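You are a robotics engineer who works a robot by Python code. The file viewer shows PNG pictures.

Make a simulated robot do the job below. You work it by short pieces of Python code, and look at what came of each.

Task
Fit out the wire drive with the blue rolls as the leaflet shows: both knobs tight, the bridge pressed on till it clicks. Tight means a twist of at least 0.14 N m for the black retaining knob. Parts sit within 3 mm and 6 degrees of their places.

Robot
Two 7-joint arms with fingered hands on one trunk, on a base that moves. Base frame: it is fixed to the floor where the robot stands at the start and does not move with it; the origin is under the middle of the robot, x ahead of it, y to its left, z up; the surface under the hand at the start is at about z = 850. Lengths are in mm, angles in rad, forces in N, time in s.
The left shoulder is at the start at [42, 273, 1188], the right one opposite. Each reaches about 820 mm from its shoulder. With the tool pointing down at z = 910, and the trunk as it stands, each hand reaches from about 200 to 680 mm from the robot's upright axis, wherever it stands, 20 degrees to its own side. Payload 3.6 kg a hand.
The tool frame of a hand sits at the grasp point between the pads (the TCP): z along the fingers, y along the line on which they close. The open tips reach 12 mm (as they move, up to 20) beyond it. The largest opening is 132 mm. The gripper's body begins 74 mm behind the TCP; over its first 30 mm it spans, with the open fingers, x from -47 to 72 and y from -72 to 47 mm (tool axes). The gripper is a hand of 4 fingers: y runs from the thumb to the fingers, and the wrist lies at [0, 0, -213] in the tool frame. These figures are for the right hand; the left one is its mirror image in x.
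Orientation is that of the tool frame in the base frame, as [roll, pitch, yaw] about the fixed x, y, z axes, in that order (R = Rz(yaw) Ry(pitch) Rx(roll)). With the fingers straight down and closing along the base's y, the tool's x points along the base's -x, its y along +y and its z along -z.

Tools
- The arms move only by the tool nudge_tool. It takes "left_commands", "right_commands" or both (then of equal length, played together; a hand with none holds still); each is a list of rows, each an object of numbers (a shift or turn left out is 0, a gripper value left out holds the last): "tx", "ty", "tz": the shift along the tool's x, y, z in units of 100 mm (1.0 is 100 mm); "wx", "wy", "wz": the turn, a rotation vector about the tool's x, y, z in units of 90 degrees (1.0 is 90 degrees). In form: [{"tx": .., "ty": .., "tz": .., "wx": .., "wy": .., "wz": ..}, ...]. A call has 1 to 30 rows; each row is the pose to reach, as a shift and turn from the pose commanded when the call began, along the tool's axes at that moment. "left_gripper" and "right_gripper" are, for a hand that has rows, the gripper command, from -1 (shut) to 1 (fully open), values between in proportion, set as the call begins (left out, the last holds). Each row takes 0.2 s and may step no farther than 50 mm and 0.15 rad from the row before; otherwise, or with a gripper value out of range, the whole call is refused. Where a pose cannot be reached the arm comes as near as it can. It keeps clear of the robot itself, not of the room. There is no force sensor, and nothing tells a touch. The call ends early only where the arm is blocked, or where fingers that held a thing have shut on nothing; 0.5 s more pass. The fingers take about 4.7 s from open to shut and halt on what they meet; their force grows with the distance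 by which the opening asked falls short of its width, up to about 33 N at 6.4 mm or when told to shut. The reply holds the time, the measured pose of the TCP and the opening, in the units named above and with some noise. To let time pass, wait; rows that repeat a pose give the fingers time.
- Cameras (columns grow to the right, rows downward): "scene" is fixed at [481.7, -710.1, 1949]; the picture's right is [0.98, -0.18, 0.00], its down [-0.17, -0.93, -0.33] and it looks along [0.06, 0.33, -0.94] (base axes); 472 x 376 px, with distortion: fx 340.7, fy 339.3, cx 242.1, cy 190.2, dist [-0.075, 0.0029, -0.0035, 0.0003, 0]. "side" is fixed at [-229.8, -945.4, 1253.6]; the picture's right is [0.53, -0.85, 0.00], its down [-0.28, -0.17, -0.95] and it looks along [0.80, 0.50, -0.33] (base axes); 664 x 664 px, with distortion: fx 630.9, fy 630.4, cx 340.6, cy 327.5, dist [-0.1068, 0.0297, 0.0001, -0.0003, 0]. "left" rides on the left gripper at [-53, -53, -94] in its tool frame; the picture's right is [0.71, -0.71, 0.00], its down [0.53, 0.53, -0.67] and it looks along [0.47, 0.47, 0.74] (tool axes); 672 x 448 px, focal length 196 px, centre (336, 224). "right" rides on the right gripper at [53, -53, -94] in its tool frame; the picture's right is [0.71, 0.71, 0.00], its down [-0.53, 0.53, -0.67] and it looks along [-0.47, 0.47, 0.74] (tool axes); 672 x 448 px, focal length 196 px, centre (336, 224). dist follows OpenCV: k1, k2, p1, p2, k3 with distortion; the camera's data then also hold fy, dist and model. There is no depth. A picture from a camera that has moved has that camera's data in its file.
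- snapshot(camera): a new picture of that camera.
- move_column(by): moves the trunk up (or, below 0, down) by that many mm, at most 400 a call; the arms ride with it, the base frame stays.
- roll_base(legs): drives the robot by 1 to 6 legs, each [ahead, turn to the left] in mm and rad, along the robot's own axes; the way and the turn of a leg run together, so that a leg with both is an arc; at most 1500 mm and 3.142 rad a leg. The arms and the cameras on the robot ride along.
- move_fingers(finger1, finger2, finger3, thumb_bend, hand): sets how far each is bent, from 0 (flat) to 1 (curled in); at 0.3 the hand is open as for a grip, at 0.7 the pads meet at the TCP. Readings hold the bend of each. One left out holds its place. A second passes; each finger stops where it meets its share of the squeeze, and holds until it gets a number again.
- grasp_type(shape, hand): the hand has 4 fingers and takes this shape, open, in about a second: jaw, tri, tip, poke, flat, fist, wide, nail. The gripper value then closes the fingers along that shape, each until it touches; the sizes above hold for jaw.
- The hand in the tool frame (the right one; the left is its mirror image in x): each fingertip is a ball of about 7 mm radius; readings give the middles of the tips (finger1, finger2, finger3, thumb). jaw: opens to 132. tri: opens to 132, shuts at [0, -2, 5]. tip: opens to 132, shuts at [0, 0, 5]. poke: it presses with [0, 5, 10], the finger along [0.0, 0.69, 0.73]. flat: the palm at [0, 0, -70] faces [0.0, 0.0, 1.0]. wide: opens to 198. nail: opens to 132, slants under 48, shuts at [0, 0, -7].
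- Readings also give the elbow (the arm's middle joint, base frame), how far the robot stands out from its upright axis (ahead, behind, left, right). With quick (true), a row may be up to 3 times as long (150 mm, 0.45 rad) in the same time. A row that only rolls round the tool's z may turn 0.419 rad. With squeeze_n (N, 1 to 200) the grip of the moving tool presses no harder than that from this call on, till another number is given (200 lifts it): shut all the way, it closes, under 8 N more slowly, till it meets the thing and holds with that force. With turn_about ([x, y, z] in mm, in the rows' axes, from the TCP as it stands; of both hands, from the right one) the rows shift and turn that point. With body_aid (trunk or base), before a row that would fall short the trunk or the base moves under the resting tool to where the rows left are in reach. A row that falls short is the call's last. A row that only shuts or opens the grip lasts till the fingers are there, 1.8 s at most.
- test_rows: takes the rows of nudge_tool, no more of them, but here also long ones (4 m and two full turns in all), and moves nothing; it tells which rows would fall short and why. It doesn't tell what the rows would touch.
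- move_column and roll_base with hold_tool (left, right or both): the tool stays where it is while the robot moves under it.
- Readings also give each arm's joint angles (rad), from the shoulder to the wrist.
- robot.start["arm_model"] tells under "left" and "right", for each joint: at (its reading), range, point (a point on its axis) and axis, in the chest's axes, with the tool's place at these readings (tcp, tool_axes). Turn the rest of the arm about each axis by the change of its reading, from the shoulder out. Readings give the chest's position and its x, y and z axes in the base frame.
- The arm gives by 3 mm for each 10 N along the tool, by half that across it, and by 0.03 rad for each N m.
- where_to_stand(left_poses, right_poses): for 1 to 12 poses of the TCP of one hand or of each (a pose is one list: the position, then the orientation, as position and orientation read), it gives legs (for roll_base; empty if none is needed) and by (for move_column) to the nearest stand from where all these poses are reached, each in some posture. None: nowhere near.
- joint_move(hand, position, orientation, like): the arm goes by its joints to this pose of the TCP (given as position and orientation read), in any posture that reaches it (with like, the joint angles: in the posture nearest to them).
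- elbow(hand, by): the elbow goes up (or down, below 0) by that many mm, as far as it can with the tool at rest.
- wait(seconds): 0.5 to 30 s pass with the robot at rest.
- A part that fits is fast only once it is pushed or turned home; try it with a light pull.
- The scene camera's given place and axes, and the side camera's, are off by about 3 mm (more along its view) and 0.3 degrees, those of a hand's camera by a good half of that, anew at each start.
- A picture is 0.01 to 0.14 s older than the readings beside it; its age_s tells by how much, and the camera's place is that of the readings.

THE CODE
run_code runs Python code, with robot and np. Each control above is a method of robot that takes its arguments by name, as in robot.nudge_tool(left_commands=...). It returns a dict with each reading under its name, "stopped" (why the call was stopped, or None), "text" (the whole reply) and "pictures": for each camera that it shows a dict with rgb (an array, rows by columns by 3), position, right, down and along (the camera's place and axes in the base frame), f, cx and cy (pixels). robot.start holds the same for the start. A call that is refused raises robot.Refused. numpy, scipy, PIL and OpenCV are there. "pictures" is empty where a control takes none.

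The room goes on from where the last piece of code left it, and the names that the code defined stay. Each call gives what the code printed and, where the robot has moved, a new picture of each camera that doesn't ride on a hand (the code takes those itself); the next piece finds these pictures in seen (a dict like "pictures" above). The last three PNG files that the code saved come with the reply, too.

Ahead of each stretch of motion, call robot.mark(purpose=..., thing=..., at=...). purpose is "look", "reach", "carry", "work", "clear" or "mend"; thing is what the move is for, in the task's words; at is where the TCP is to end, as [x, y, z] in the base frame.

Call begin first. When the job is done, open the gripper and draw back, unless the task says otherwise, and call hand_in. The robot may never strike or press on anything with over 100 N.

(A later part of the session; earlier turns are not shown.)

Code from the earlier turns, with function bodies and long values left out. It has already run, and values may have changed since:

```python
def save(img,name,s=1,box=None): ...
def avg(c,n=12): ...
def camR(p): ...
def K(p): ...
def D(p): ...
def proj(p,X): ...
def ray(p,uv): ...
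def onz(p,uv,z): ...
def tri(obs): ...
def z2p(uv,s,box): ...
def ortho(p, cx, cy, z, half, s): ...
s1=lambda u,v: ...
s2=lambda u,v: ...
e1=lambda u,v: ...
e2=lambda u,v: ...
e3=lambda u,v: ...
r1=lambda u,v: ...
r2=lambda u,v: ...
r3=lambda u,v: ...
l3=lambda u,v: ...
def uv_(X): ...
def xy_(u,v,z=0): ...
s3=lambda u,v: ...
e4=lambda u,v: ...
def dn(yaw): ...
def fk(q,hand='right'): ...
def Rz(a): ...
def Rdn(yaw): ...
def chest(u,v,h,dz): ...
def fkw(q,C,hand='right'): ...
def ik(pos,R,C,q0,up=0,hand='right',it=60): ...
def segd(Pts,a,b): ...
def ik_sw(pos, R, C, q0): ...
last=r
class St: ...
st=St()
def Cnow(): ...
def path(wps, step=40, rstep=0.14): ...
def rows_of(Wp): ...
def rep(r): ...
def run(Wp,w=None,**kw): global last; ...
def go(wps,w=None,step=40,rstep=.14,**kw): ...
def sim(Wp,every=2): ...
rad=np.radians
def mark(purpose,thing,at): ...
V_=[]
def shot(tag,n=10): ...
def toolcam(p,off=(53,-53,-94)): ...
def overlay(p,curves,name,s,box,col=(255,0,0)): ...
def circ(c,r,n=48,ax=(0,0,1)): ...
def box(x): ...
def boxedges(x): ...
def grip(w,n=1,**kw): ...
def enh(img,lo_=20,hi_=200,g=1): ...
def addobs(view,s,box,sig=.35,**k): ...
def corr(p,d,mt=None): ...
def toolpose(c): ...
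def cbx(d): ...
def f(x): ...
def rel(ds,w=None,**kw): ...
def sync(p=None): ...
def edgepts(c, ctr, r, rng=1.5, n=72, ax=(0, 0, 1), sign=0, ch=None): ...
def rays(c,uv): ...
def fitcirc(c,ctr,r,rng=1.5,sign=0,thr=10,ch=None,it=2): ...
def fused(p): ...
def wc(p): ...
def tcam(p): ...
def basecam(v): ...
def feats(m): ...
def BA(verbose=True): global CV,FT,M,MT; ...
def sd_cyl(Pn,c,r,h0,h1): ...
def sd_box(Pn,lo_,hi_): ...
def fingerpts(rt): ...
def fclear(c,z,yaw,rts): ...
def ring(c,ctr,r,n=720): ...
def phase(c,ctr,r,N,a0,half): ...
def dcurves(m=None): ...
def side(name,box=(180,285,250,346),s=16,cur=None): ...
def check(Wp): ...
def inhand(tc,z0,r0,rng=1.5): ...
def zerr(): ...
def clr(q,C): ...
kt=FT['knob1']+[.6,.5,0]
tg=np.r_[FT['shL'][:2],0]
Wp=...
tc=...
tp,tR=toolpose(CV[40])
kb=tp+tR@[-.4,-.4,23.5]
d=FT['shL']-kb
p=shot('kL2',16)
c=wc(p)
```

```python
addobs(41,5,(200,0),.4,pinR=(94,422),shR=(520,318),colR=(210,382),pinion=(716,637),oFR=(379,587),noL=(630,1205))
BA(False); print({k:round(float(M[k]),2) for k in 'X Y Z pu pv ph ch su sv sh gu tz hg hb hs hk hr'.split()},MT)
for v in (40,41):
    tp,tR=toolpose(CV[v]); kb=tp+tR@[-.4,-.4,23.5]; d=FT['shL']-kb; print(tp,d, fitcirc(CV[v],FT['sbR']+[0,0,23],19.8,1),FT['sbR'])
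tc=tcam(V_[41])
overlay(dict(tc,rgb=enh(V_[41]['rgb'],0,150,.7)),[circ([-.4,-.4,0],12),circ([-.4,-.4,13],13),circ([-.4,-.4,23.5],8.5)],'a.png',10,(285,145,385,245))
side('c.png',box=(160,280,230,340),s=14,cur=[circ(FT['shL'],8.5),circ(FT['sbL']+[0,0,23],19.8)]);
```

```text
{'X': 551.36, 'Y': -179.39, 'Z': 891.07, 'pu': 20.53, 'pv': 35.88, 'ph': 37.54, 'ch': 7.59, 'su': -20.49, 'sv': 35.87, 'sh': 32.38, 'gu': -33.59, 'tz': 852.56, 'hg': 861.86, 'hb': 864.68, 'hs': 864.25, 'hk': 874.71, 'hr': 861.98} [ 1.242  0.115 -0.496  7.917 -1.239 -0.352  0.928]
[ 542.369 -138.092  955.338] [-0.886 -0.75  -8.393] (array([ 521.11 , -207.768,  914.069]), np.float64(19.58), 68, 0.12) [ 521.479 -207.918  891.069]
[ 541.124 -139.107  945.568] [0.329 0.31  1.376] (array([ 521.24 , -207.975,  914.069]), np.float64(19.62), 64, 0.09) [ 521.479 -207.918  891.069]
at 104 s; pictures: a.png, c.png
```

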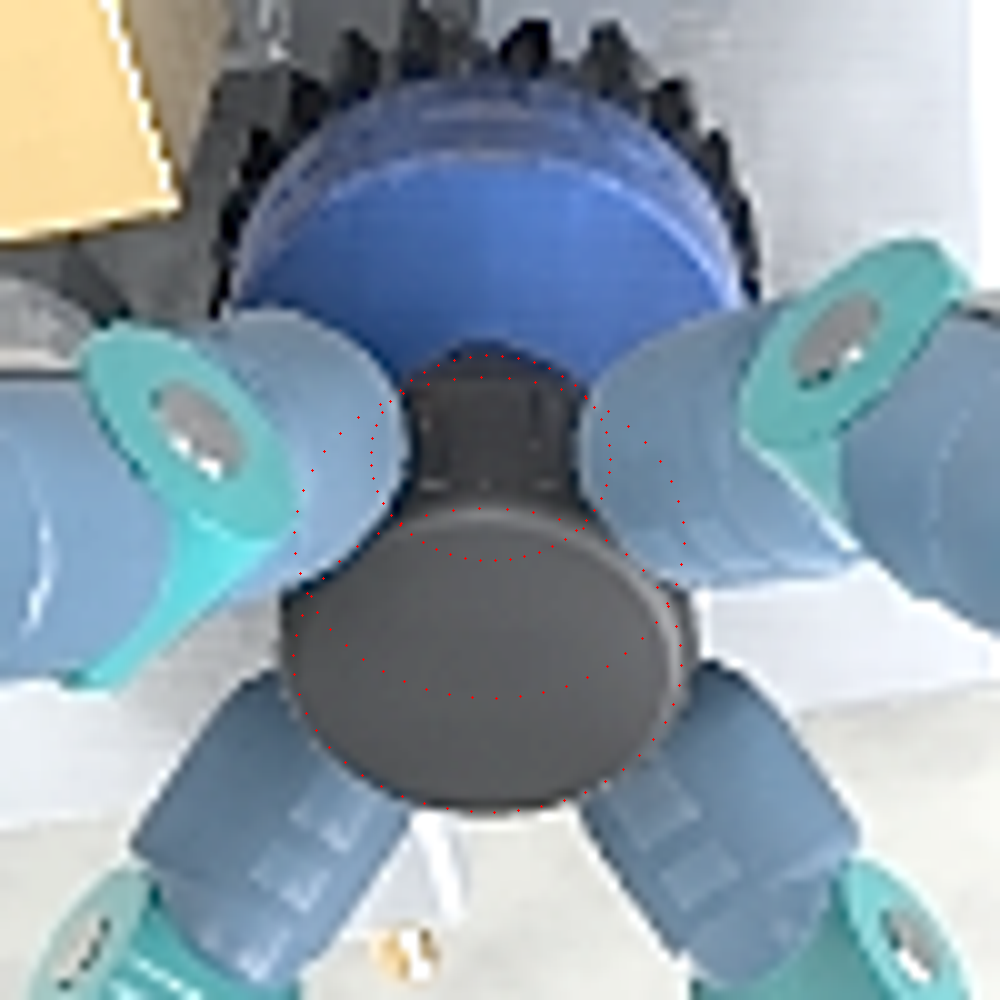

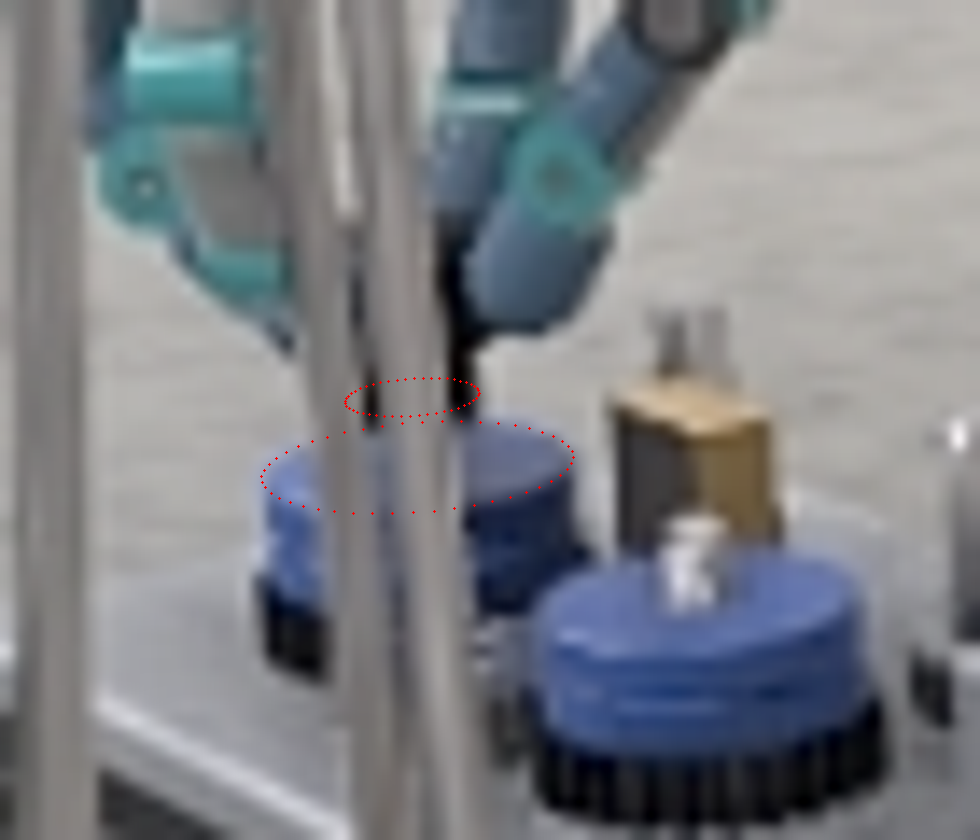

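```python
def turn(deg,dz=0,w=None,rs=.38,dxy=(0,0),**kw):
    a=rad(deg); n=1
    while True:
        wt=np.array([min(1,.4+.35*min(i,n-1-i)) for i in range(n)])
        if wt.sum()*rs>=abs(a): break
        n+=1
    s=np.cumsum(wt)/wt.sum()
    return run(np.array([np.r_[st.p+np.r_[dxy,dz]*k,st.yaw+a*k] for k in s]),w,**kw)
def knobview(tag,name='a.png'):
    p=shot(tag,16); tc=tcam(p); tp,tR=toolpose(wc(p)); print('tool',tp)
    overlay(dict(tc,rgb=enh(p['rgb'],0,150,.7)),[circ([-.4,-.4,0],12)],name,9,(285,135,385,240)); return p
mark('work','black retaining knob',st.p+[0,0,-6])
try:
    turn(-310,-1.5,rs=.3,dxy=(.4,.1))
    knobview('kL3'); side('c.png',box=(160,280,230,340),s=14,cur=[circ(FT['shL'],8.5),circ(FT['sbL']+[0,0,23],19.8)])
except robot.Refused as ex: print(ex)
```

```text
t 108.7 stop None | cmd uv [558.9  19.9 942.3] yaw 68.0 | err [-0.4 -1.2  0.4] rot mrad [-0.  5.  3.] | w 25.9
   q [0.66, 0.463, -1.04, 1.829, -2.334, 1.688, 2.279] elbow [ 708. -232. 1145.] chest z 1355.8 tips [[16.4, 0.3, 4.5], [-0.3, 17.1, 3.5], [-17.5, -0.6, 5.1], [-0.3, -17.2, 4.4]]
view 42 cam in read tool [ 52.9 -53.7 -94.8] in cmd tool [ 53.9 -54.3 -95.1]
tool [ 541.682 -139.723  942.942]
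at 109 s; pictures: scene, side, a.png, c.png
```

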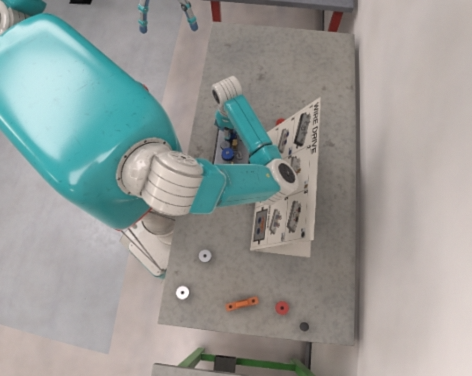

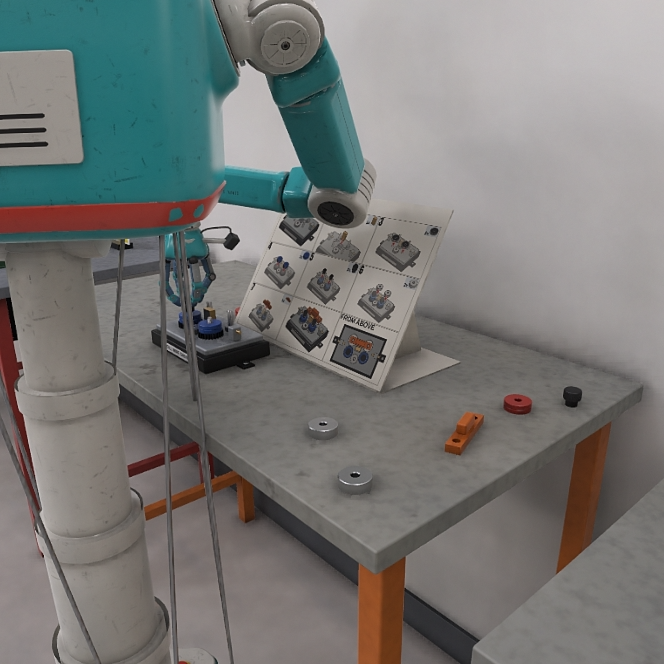

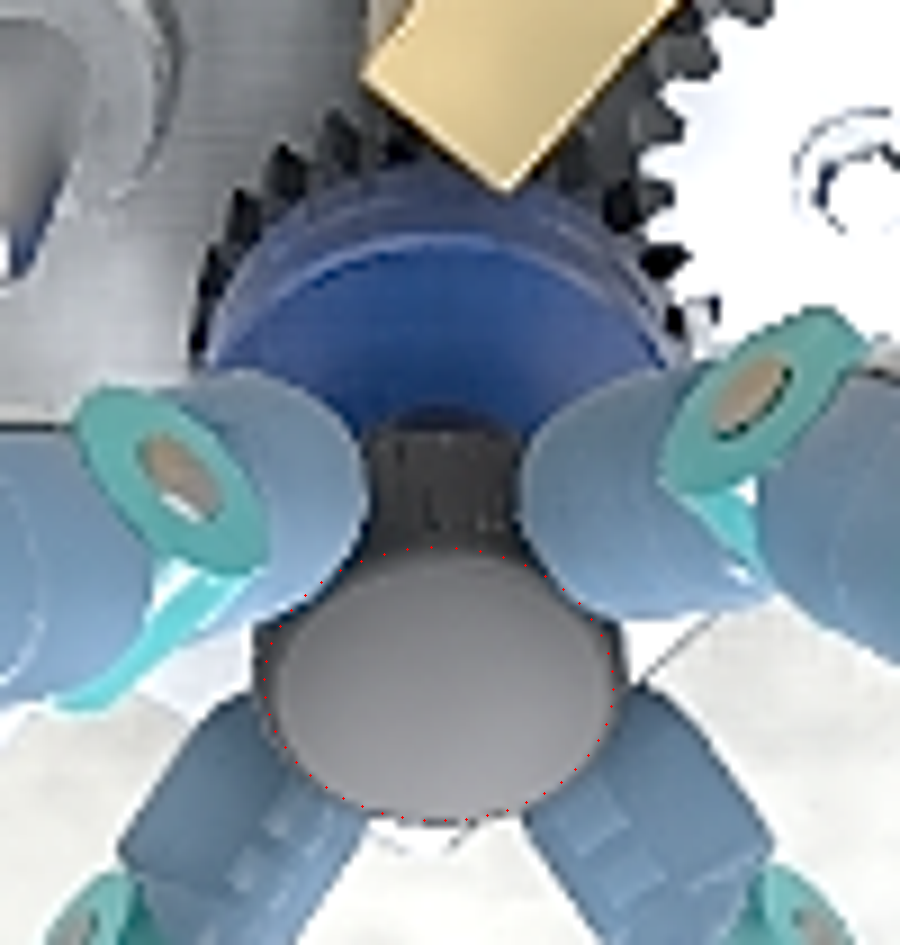

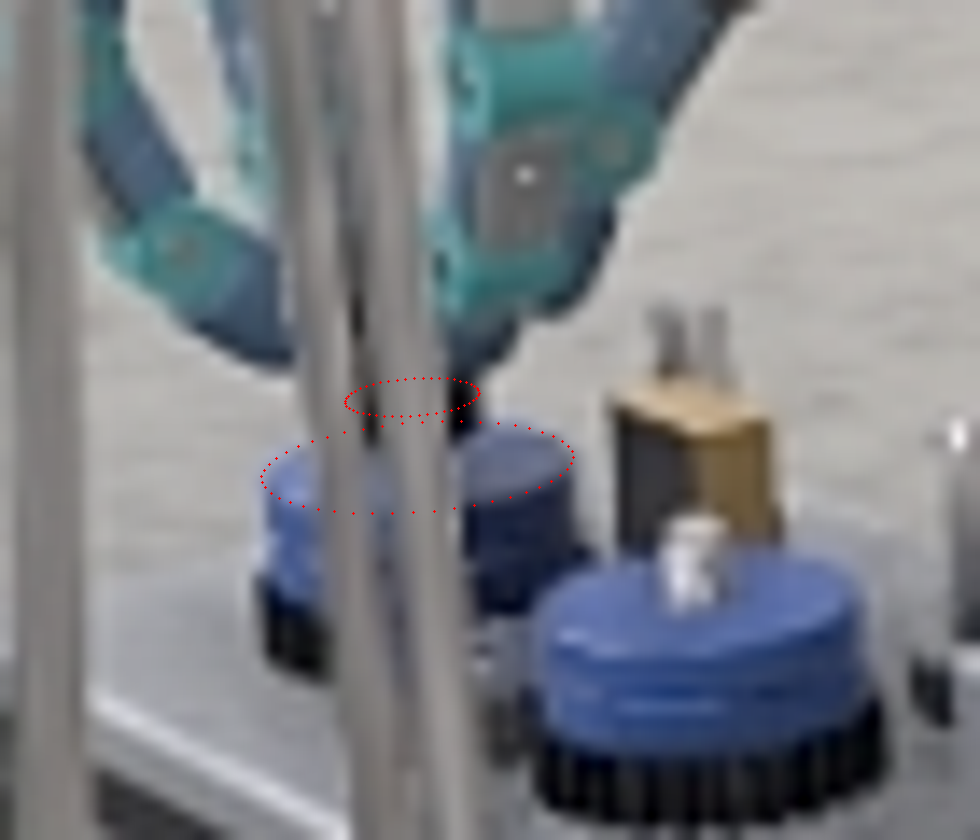

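```python
print(clr(np.array(last['right_joint angles']),Cnow()))
overlay(dict(wc(V_[42]),rgb=enh(V_[42]['rgb'],0,200,.7)),dcurves(),'d.png',5,(200,0,480,260))
grip(36)
turn(305,-.5,dxy=(-.3,0))
print(clr(np.array(last['right_joint angles']),Cnow()))
p=knobview('kL4')
overlay(dict(wc(p),rgb=enh(p['rgb'],0,200,.7)),dcurves(),'b.png',5,(200,0,480,260))
```

```text
{'fore': 92, 'wrist': 188, 'elb': 47, 'hand': 101, 'cam': 123}
t 110.0 stop None | cmd uv [558.9  19.9 942.3] yaw 68.0 | err [ 0.6 -1.  -0.6] rot mrad [-0.  5.  3.] | w 35.0
   q [0.661, 0.463, -1.04, 1.829, -2.334, 1.688, 2.278] elbow [ 710. -233. 1138.] chest z 1355.8 tips [[24.5, -0.1, 5.1], [-0.3, 24.0, 5.2], [-23.9, 0.3, 4.8], [0.2, -24.1, 5.3]]
t 113.7 stop None | cmd uv [558.6  19.9 941.8] yaw 373.0 | err [ 0.3  0.6 -1. ] rot mrad [-3. -1.  1.] | w 34.7
   q [1.379, 0.543, -1.878, 1.831, -1.883, 0.988, -2.621] elbow [ 747. -125. 1324.] chest z 1355.8 tips [[25.3, -0.2, 5.5], [-0.5, 25.1, 6.0], [-23.9, 0.3, 4.8], [0.2, -24.1, 5.3]]
{'fore': 148, 'wrist': 195, 'elb': 139, 'hand': 102, 'cam': 189}
view 43 cam in read tool [ 53.3 -54.2 -96.2] in cmd tool [ 52.9 -53.5 -95.3]
tool [ 541.863 -138.526  941.662]
at 114 s; pictures: scene, side, d.png, a.png, b.png
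```

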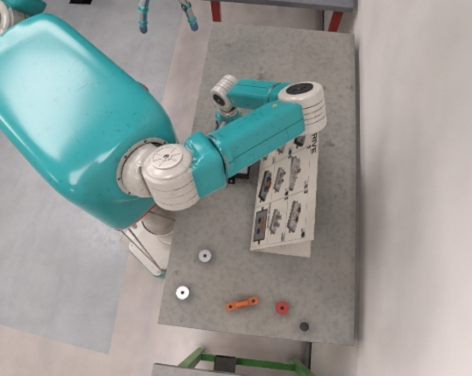

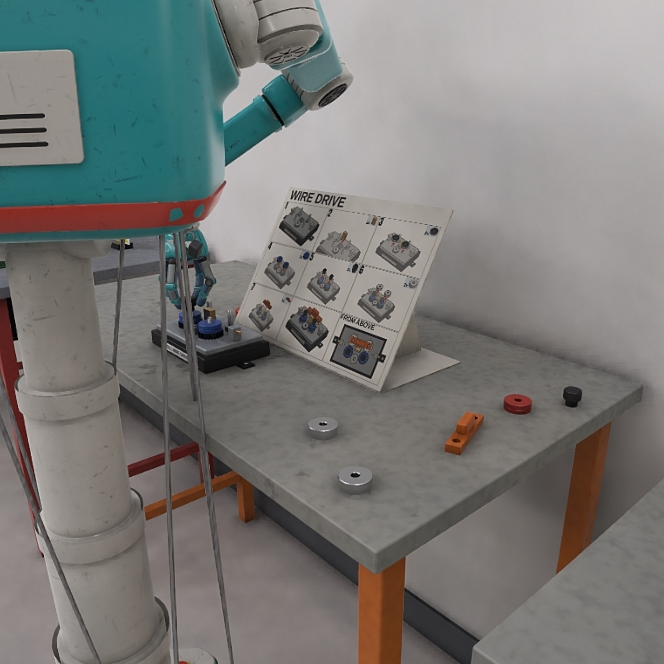

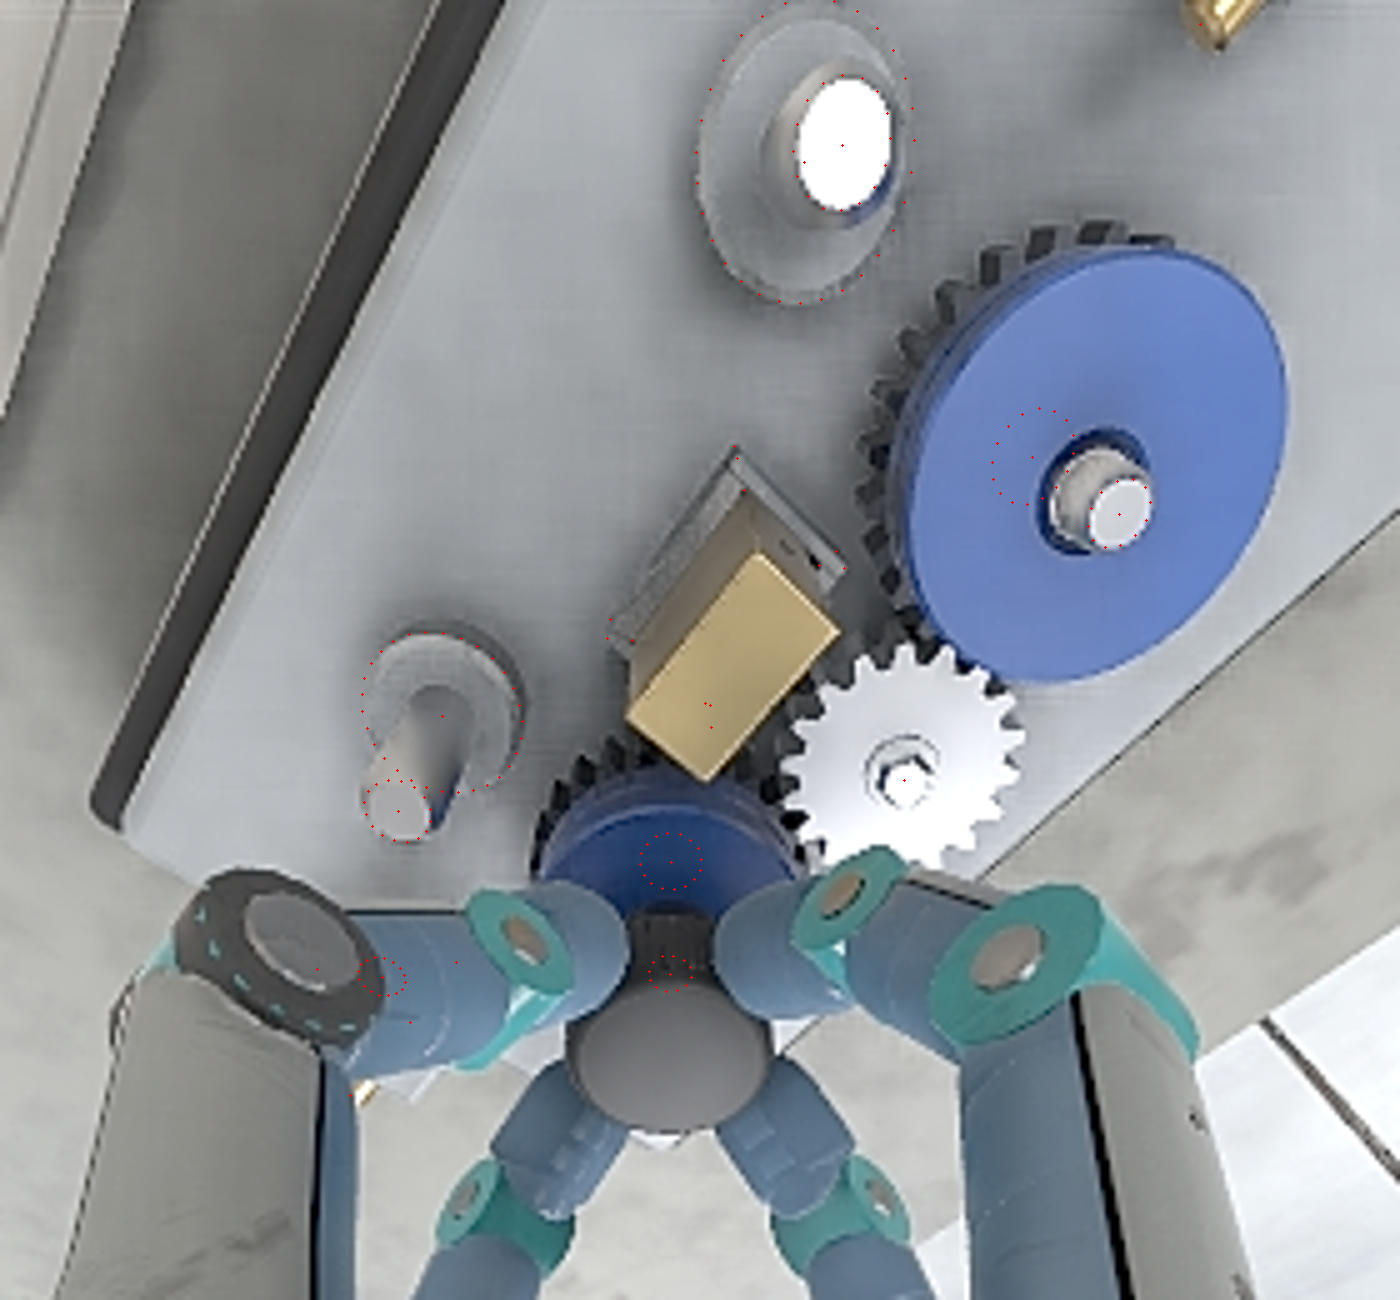

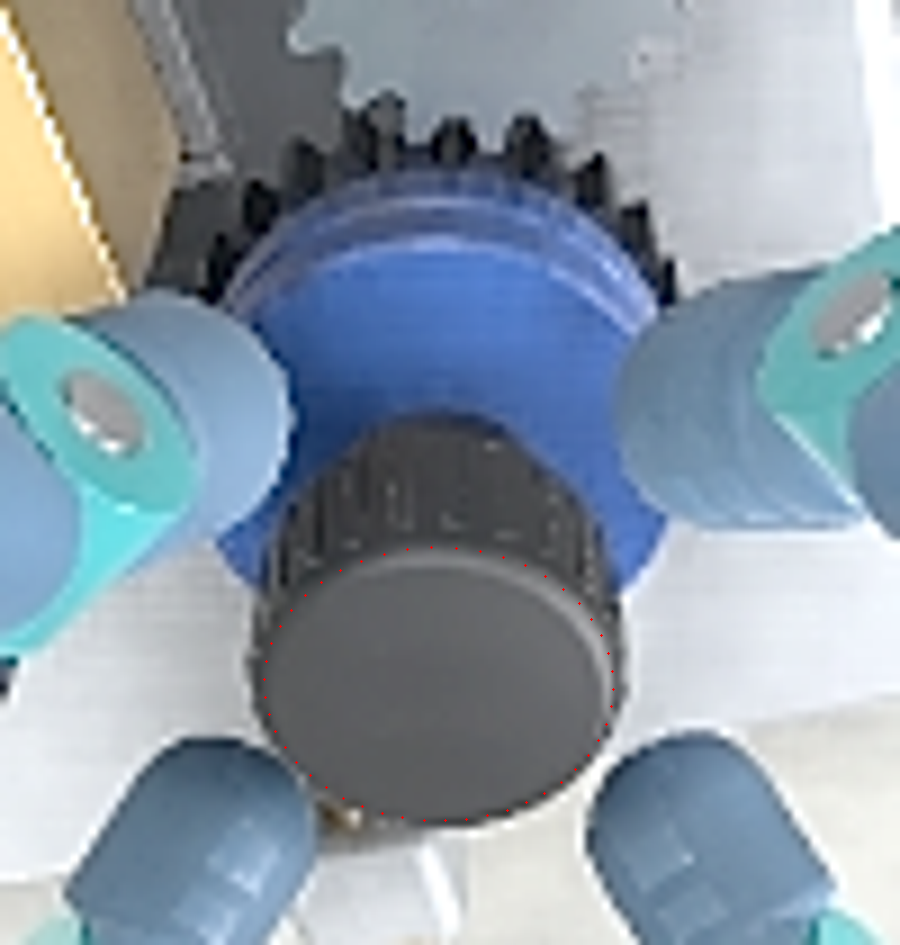

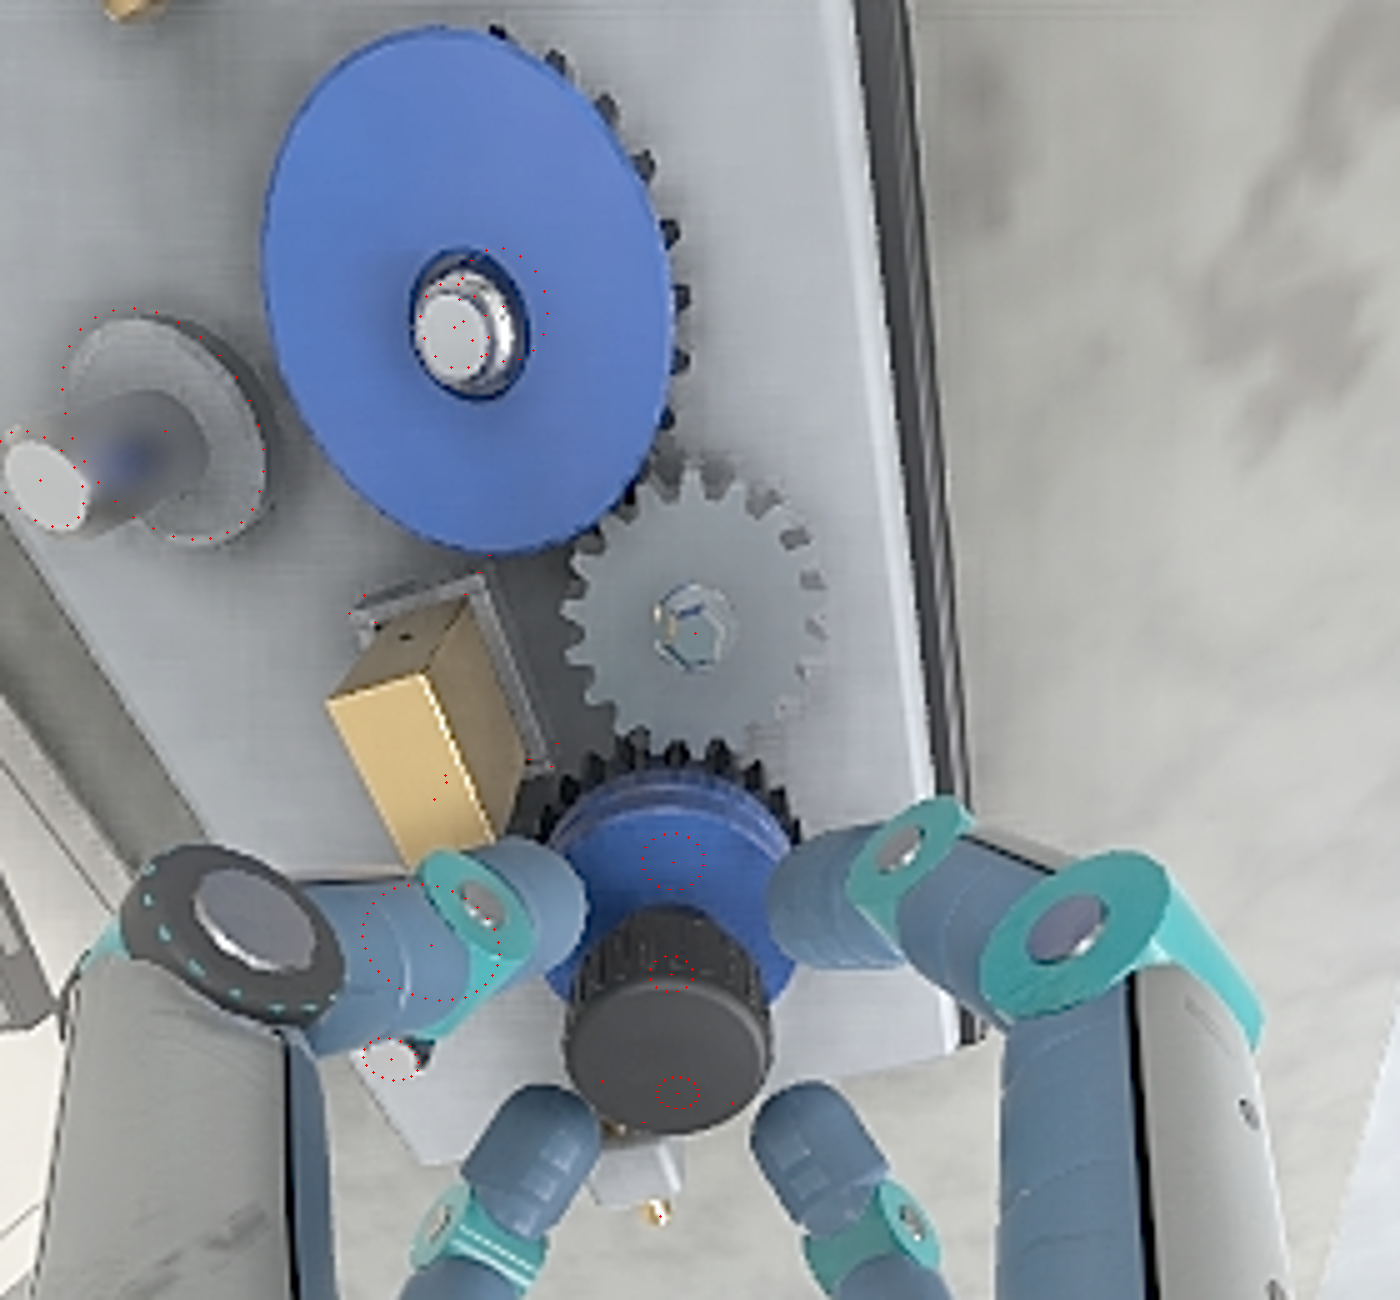

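```python
addobs(42,5,(200,0),.4,pinR=(844,144),shR=(1119,513),pinL=(398,810),colL=(442,714),pinion=(904,783),oFR=(736,458),oNR=(847,569),niR=(1221,42))
addobs(43,5,(200,0),.4,pinR=(47,485),shR=(452,336),pinL=(391,1058),pinion=(692,638),oFR=(352,618),noL=(658,1218))
BA(False); print({k:round(float(M[k]),2) for k in 'X Y Z pu pv ph ch su sv sh gu tz hg hb hs hk hr'.split()},MT)
def ktop(p):
    # knob top z in the tool frame, from its far edge
    tc=tcam(p); col=p['rgb'][:,331:337].astype(float).mean((1,2)); g=np.diff(col)[215:240]; i=np.argmax(g); w=np.maximum(g[max(i-1,0):i+2],0); v=215+.5+(np.arange(max(i-1,0),i+2)*w).sum()/w.sum()
    o,d=ray(tc,(333.7,v)); a=np.array([-1,1,0])/2**.5; return round(float((o+d*((12.1-o@a)/(d@a)))[2]),2)
for v in (39,40,41,42,43): print(v,toolpose(CV.get(v,wc(V_[v])))[0],ktop(V_[v]))
st.p=toolpose(CV[43])[0]
grip(18,squeeze_n=10)
pa=knobview('kL5','a.png')
turn(-235,-2.5,rs=.33)
pb=knobview('kL6','b.png'); print(ktop(pa),ktop(pb),clr(np.array(last['right_joint angles']),Cnow()))
```

```text
{'X': 551.36, 'Y': -179.36, 'Z': 891.09, 'pu': 20.59, 'pv': 35.9, 'ph': 37.43, 'ch': 7.54, 'su': -20.38, 'sv': 35.87, 'sh': 32.46, 'gu': -33.49, 'tz': 852.61, 'hg': 861.91, 'hb': 864.73, 'hs': 864.28, 'hk': 874.77, 'hr': 862.03} [ 1.386  0.059 -0.603  8.137 -0.964  0.003  1.279]
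39 [539.112   5.111 874.533] -0.12
40 [ 542.463 -138.001  955.276] -0.0
41 [ 541.22  -139.007  945.507] -0.28
42 [ 541.725 -139.579  942.855] -0.65
43 [ 541.432 -138.835  942.314] -0.71
t 115.0 stop None | cmd uv [558.6  19.7 942.3] yaw 373.0 | err [-1.  -0.9 -0.9] rot mrad [-3.  1.  3.] | w 22.8
   q [1.377, 0.541, -1.88, 1.829, -1.885, 0.988, -2.621] elbow [ 745. -124. 1323.] chest z 1355.8 tips [[15.4, 0.4, 4.2], [0.4, 16.4, 5.3], [-18.1, 0.2, 4.7], [0.0, -17.3, 5.1]]
view 44 cam in read tool [ 52.2 -54.  -94.2] in cmd tool [ 53.1 -54.5 -93.5]
tool [ 541.085 -139.945  941.266]
t 118.4 stop None | cmd uv [558.6  19.7 939.8] yaw 138.0 | err [ 0.8 -1.2 -0.6] rot mrad [-3.  0. -3.] | w 23.2
   q [0.855, 0.546, -1.276, 1.826, -2.182, 1.504, 1.211] elbow [ 740. -204. 1192.] chest z 1355.5 tips [[15.6, 0.7, 4.9], [0.4, 16.4, 5.3], [-17.4, -0.2, 3.7], [0.0, -17.3, 5.1]]
view 45 cam in read tool [ 53.5 -53.8 -95.4] in cmd tool [ 54.8 -53.6 -94.8]
tool [ 542.489 -139.858  939.656]
-2.59 -2.56 {'fore': 90, 'wrist': 189, 'elb': 47, 'hand': 99, 'cam': 101}
at 118 s; pictures: scene, side, a.png, b.png
```

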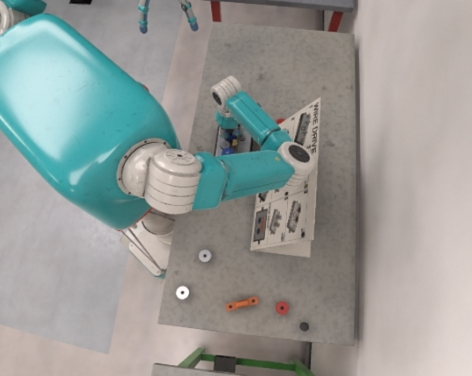

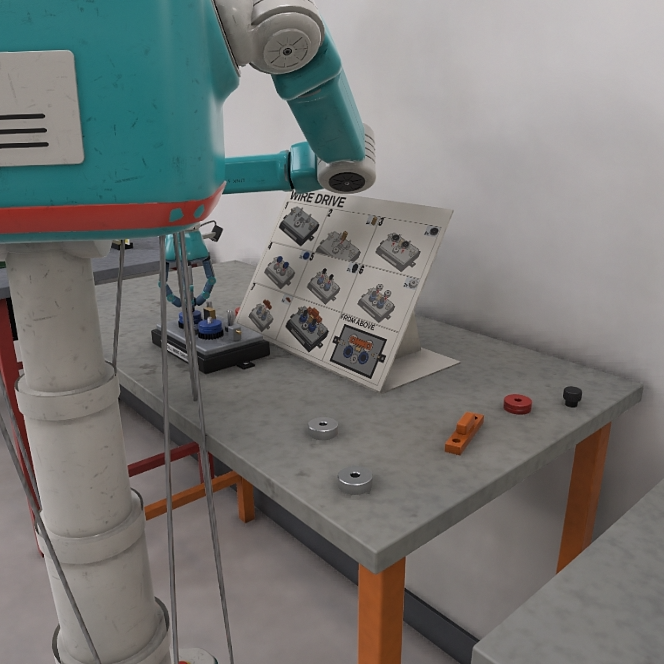

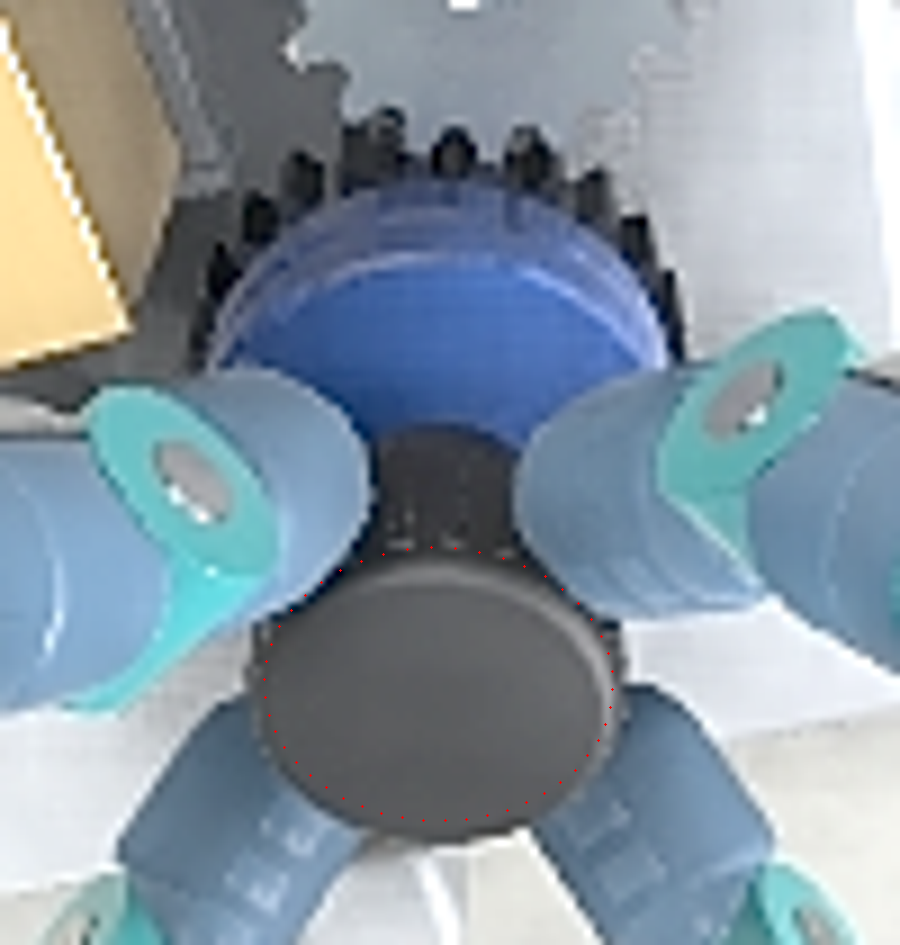

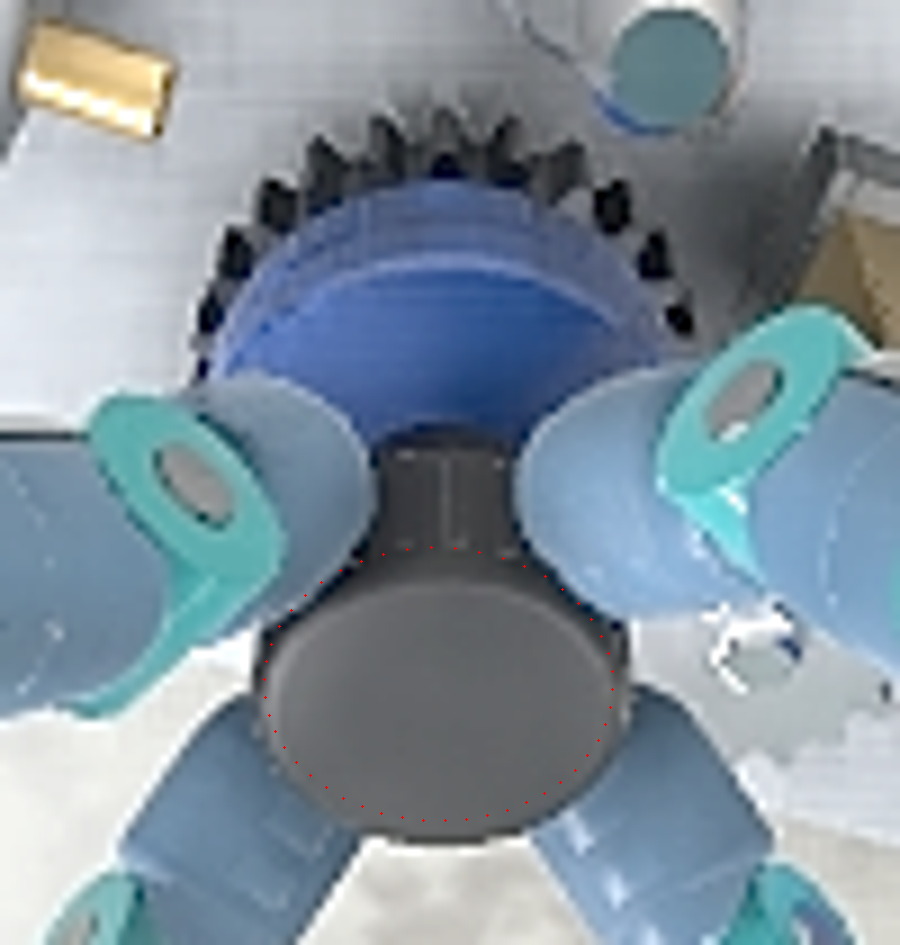

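```python
grip(34)
turn(235,.5)
p=knobview('kL7'); print(ktop(p),clr(np.array(last['right_joint angles']),Cnow()))
overlay(dict(wc(p),rgb=enh(p['rgb'],0,200,.7)),dcurves(),'b.png',5,(200,0,480,260))
side('c.png',box=(160,280,230,340),s=14,cur=[circ(FT['shL'],8.5),circ(FT['sbL']+[0,0,23],8.5)]);
```

```text
t 119.7 stop None | cmd uv [558.6  19.7 939.8] yaw 138.0 | err [ 0.3 -1.1 -0.5] rot mrad [-4. -0.  2.] | w 34.0
   q [0.855, 0.545, -1.276, 1.824, -2.182, 1.503, 1.208] elbow [ 736. -201. 1191.] chest z 1355.5 tips [[23.5, -0.4, 5.3], [0.5, 22.9, 5.1], [-23.3, -0.4, 4.7], [0.0, -23.3, 5.5]]
t 122.9 stop None | cmd uv [558.6  19.7 940.3] yaw 373.0 | err [ 0.8 -1.   1. ] rot mrad [-5.  1. -0.] | w 35.1
   q [1.386, 0.539, -1.89, 1.827, -1.876, 0.976, -2.623] elbow [ 745. -123. 1324.] chest z 1355.3 tips [[23.5, -0.4, 5.3], [-0.3, 23.6, 4.6], [-23.3, 0.3, 5.2], [0.0, -23.3, 5.5]]
view 46 cam in read tool [ 53.1 -53.4 -93.7] in cmd tool [ 52.4 -54.1 -95.1]
tool [ 542.245 -139.768  940.971]
-2.08 {'fore': 148, 'wrist': 194, 'elb': 140, 'hand': 100, 'cam': 188}
at 123 s; pictures: scene, side, a.png, b.png, c.png
```

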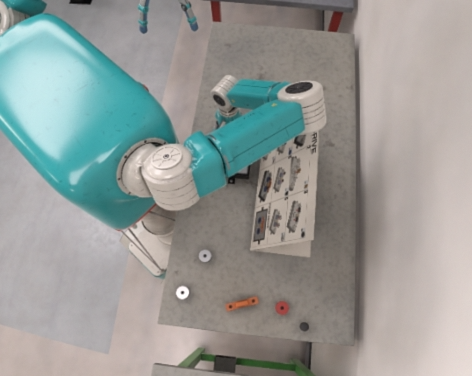

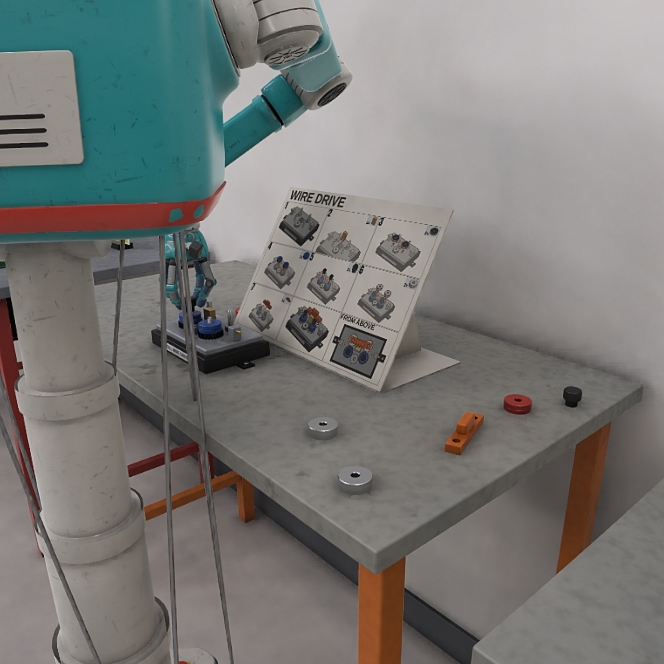

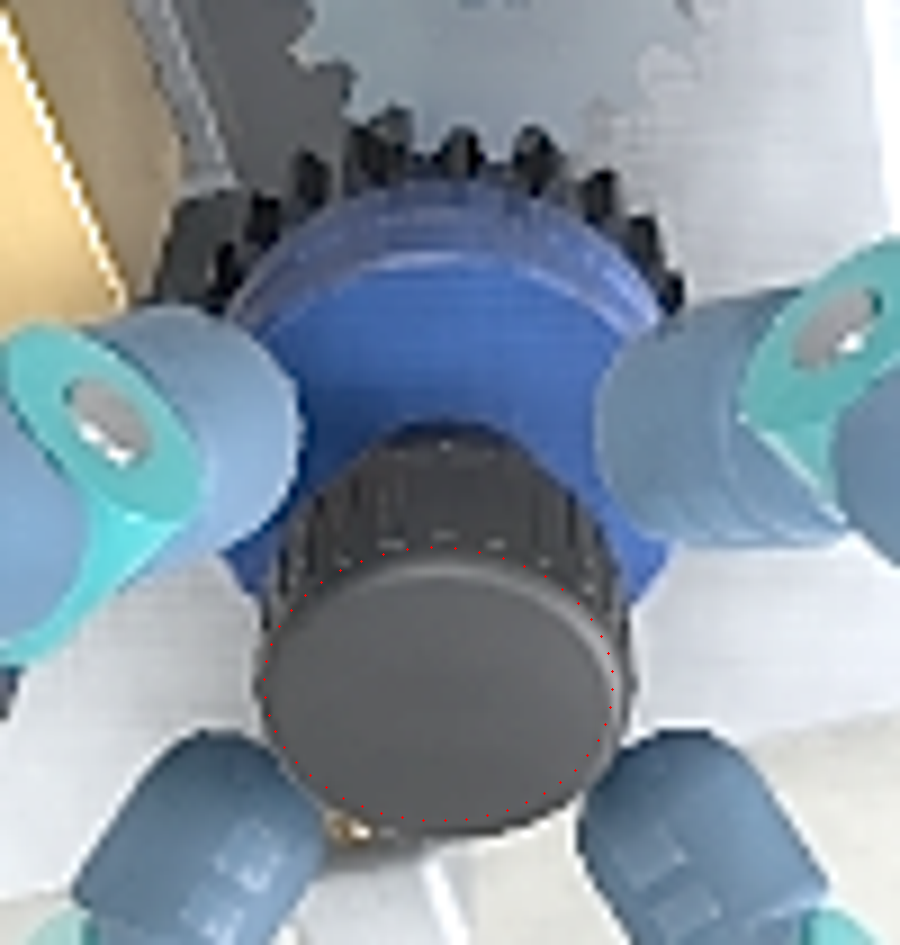

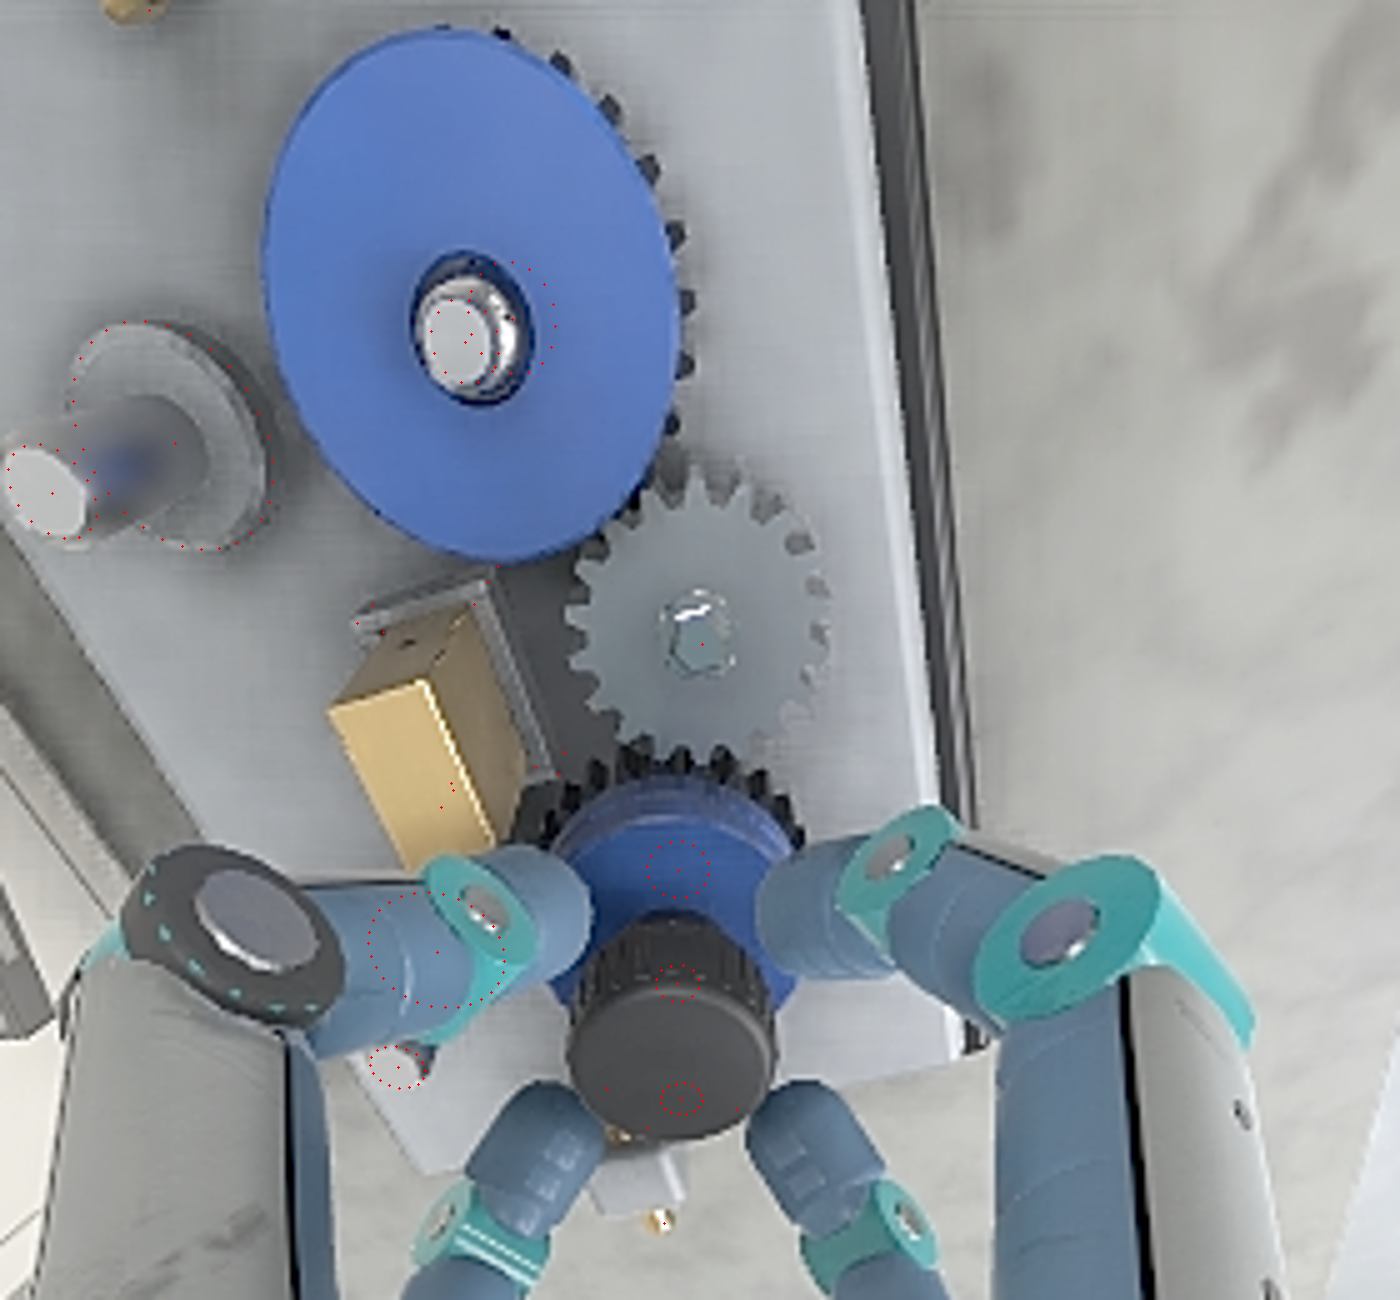

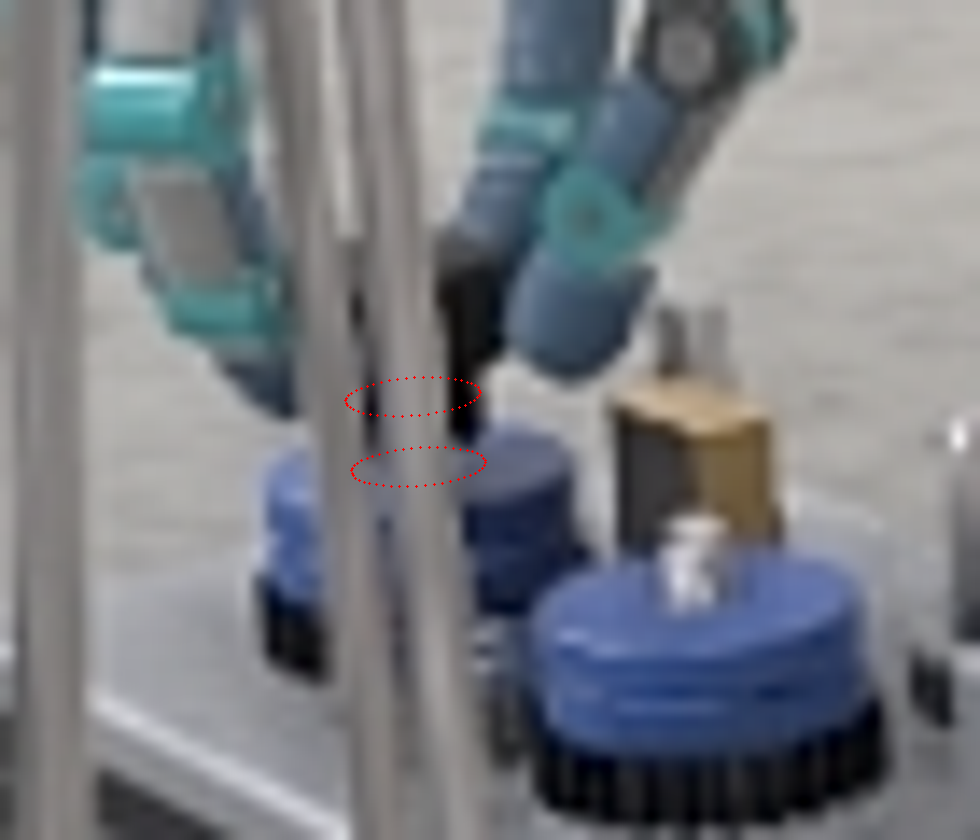

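```python
addobs(46,5,(200,0),.4,pinR=(45,493),shR=(456,343),pinL=(395,1068),pinion=(698,645),oFR=(354,624),noL=(660,1224))
BA(False)
def ktopw(c,n):
    col=c['rgb'][:,331:337].astype(float).mean((1,2)); g=np.diff(col)[205:240]; i=np.argmax(g); w=np.maximum(g[max(i-1,0):i+2],0); v=205+.5+(np.arange(max(i-1,0),i+2)*w).sum()/w.sum()
    o,d=ray(c,(333.7,v)); ax=FT['sh'+n]; a=np.r_[(ax-o)[:2],0]; a/=np.linalg.norm(a); return round(float((o+d*((12.1-(o-ax)@a)/(d@a)))[2]),2)
for v in (41,42,43,46): print(v,toolpose(CV[v])[0],ktopw(CV[v],'L'))
ims=[enh(ortho(CV[v],*FT['shL'][:2],943,22,12),0,150,.7) for v in (41,43,46)]
save(np.hstack(ims),'a.png')
```

```text
41 [ 541.312 -139.054  945.51 ] 945.43
42 [ 541.793 -139.589  942.869] 943.33
43 [ 541.523 -138.884  942.322] 942.91
46 [ 541.797 -139.483  940.903] 942.48
at 123 s; pictures: a.png
```

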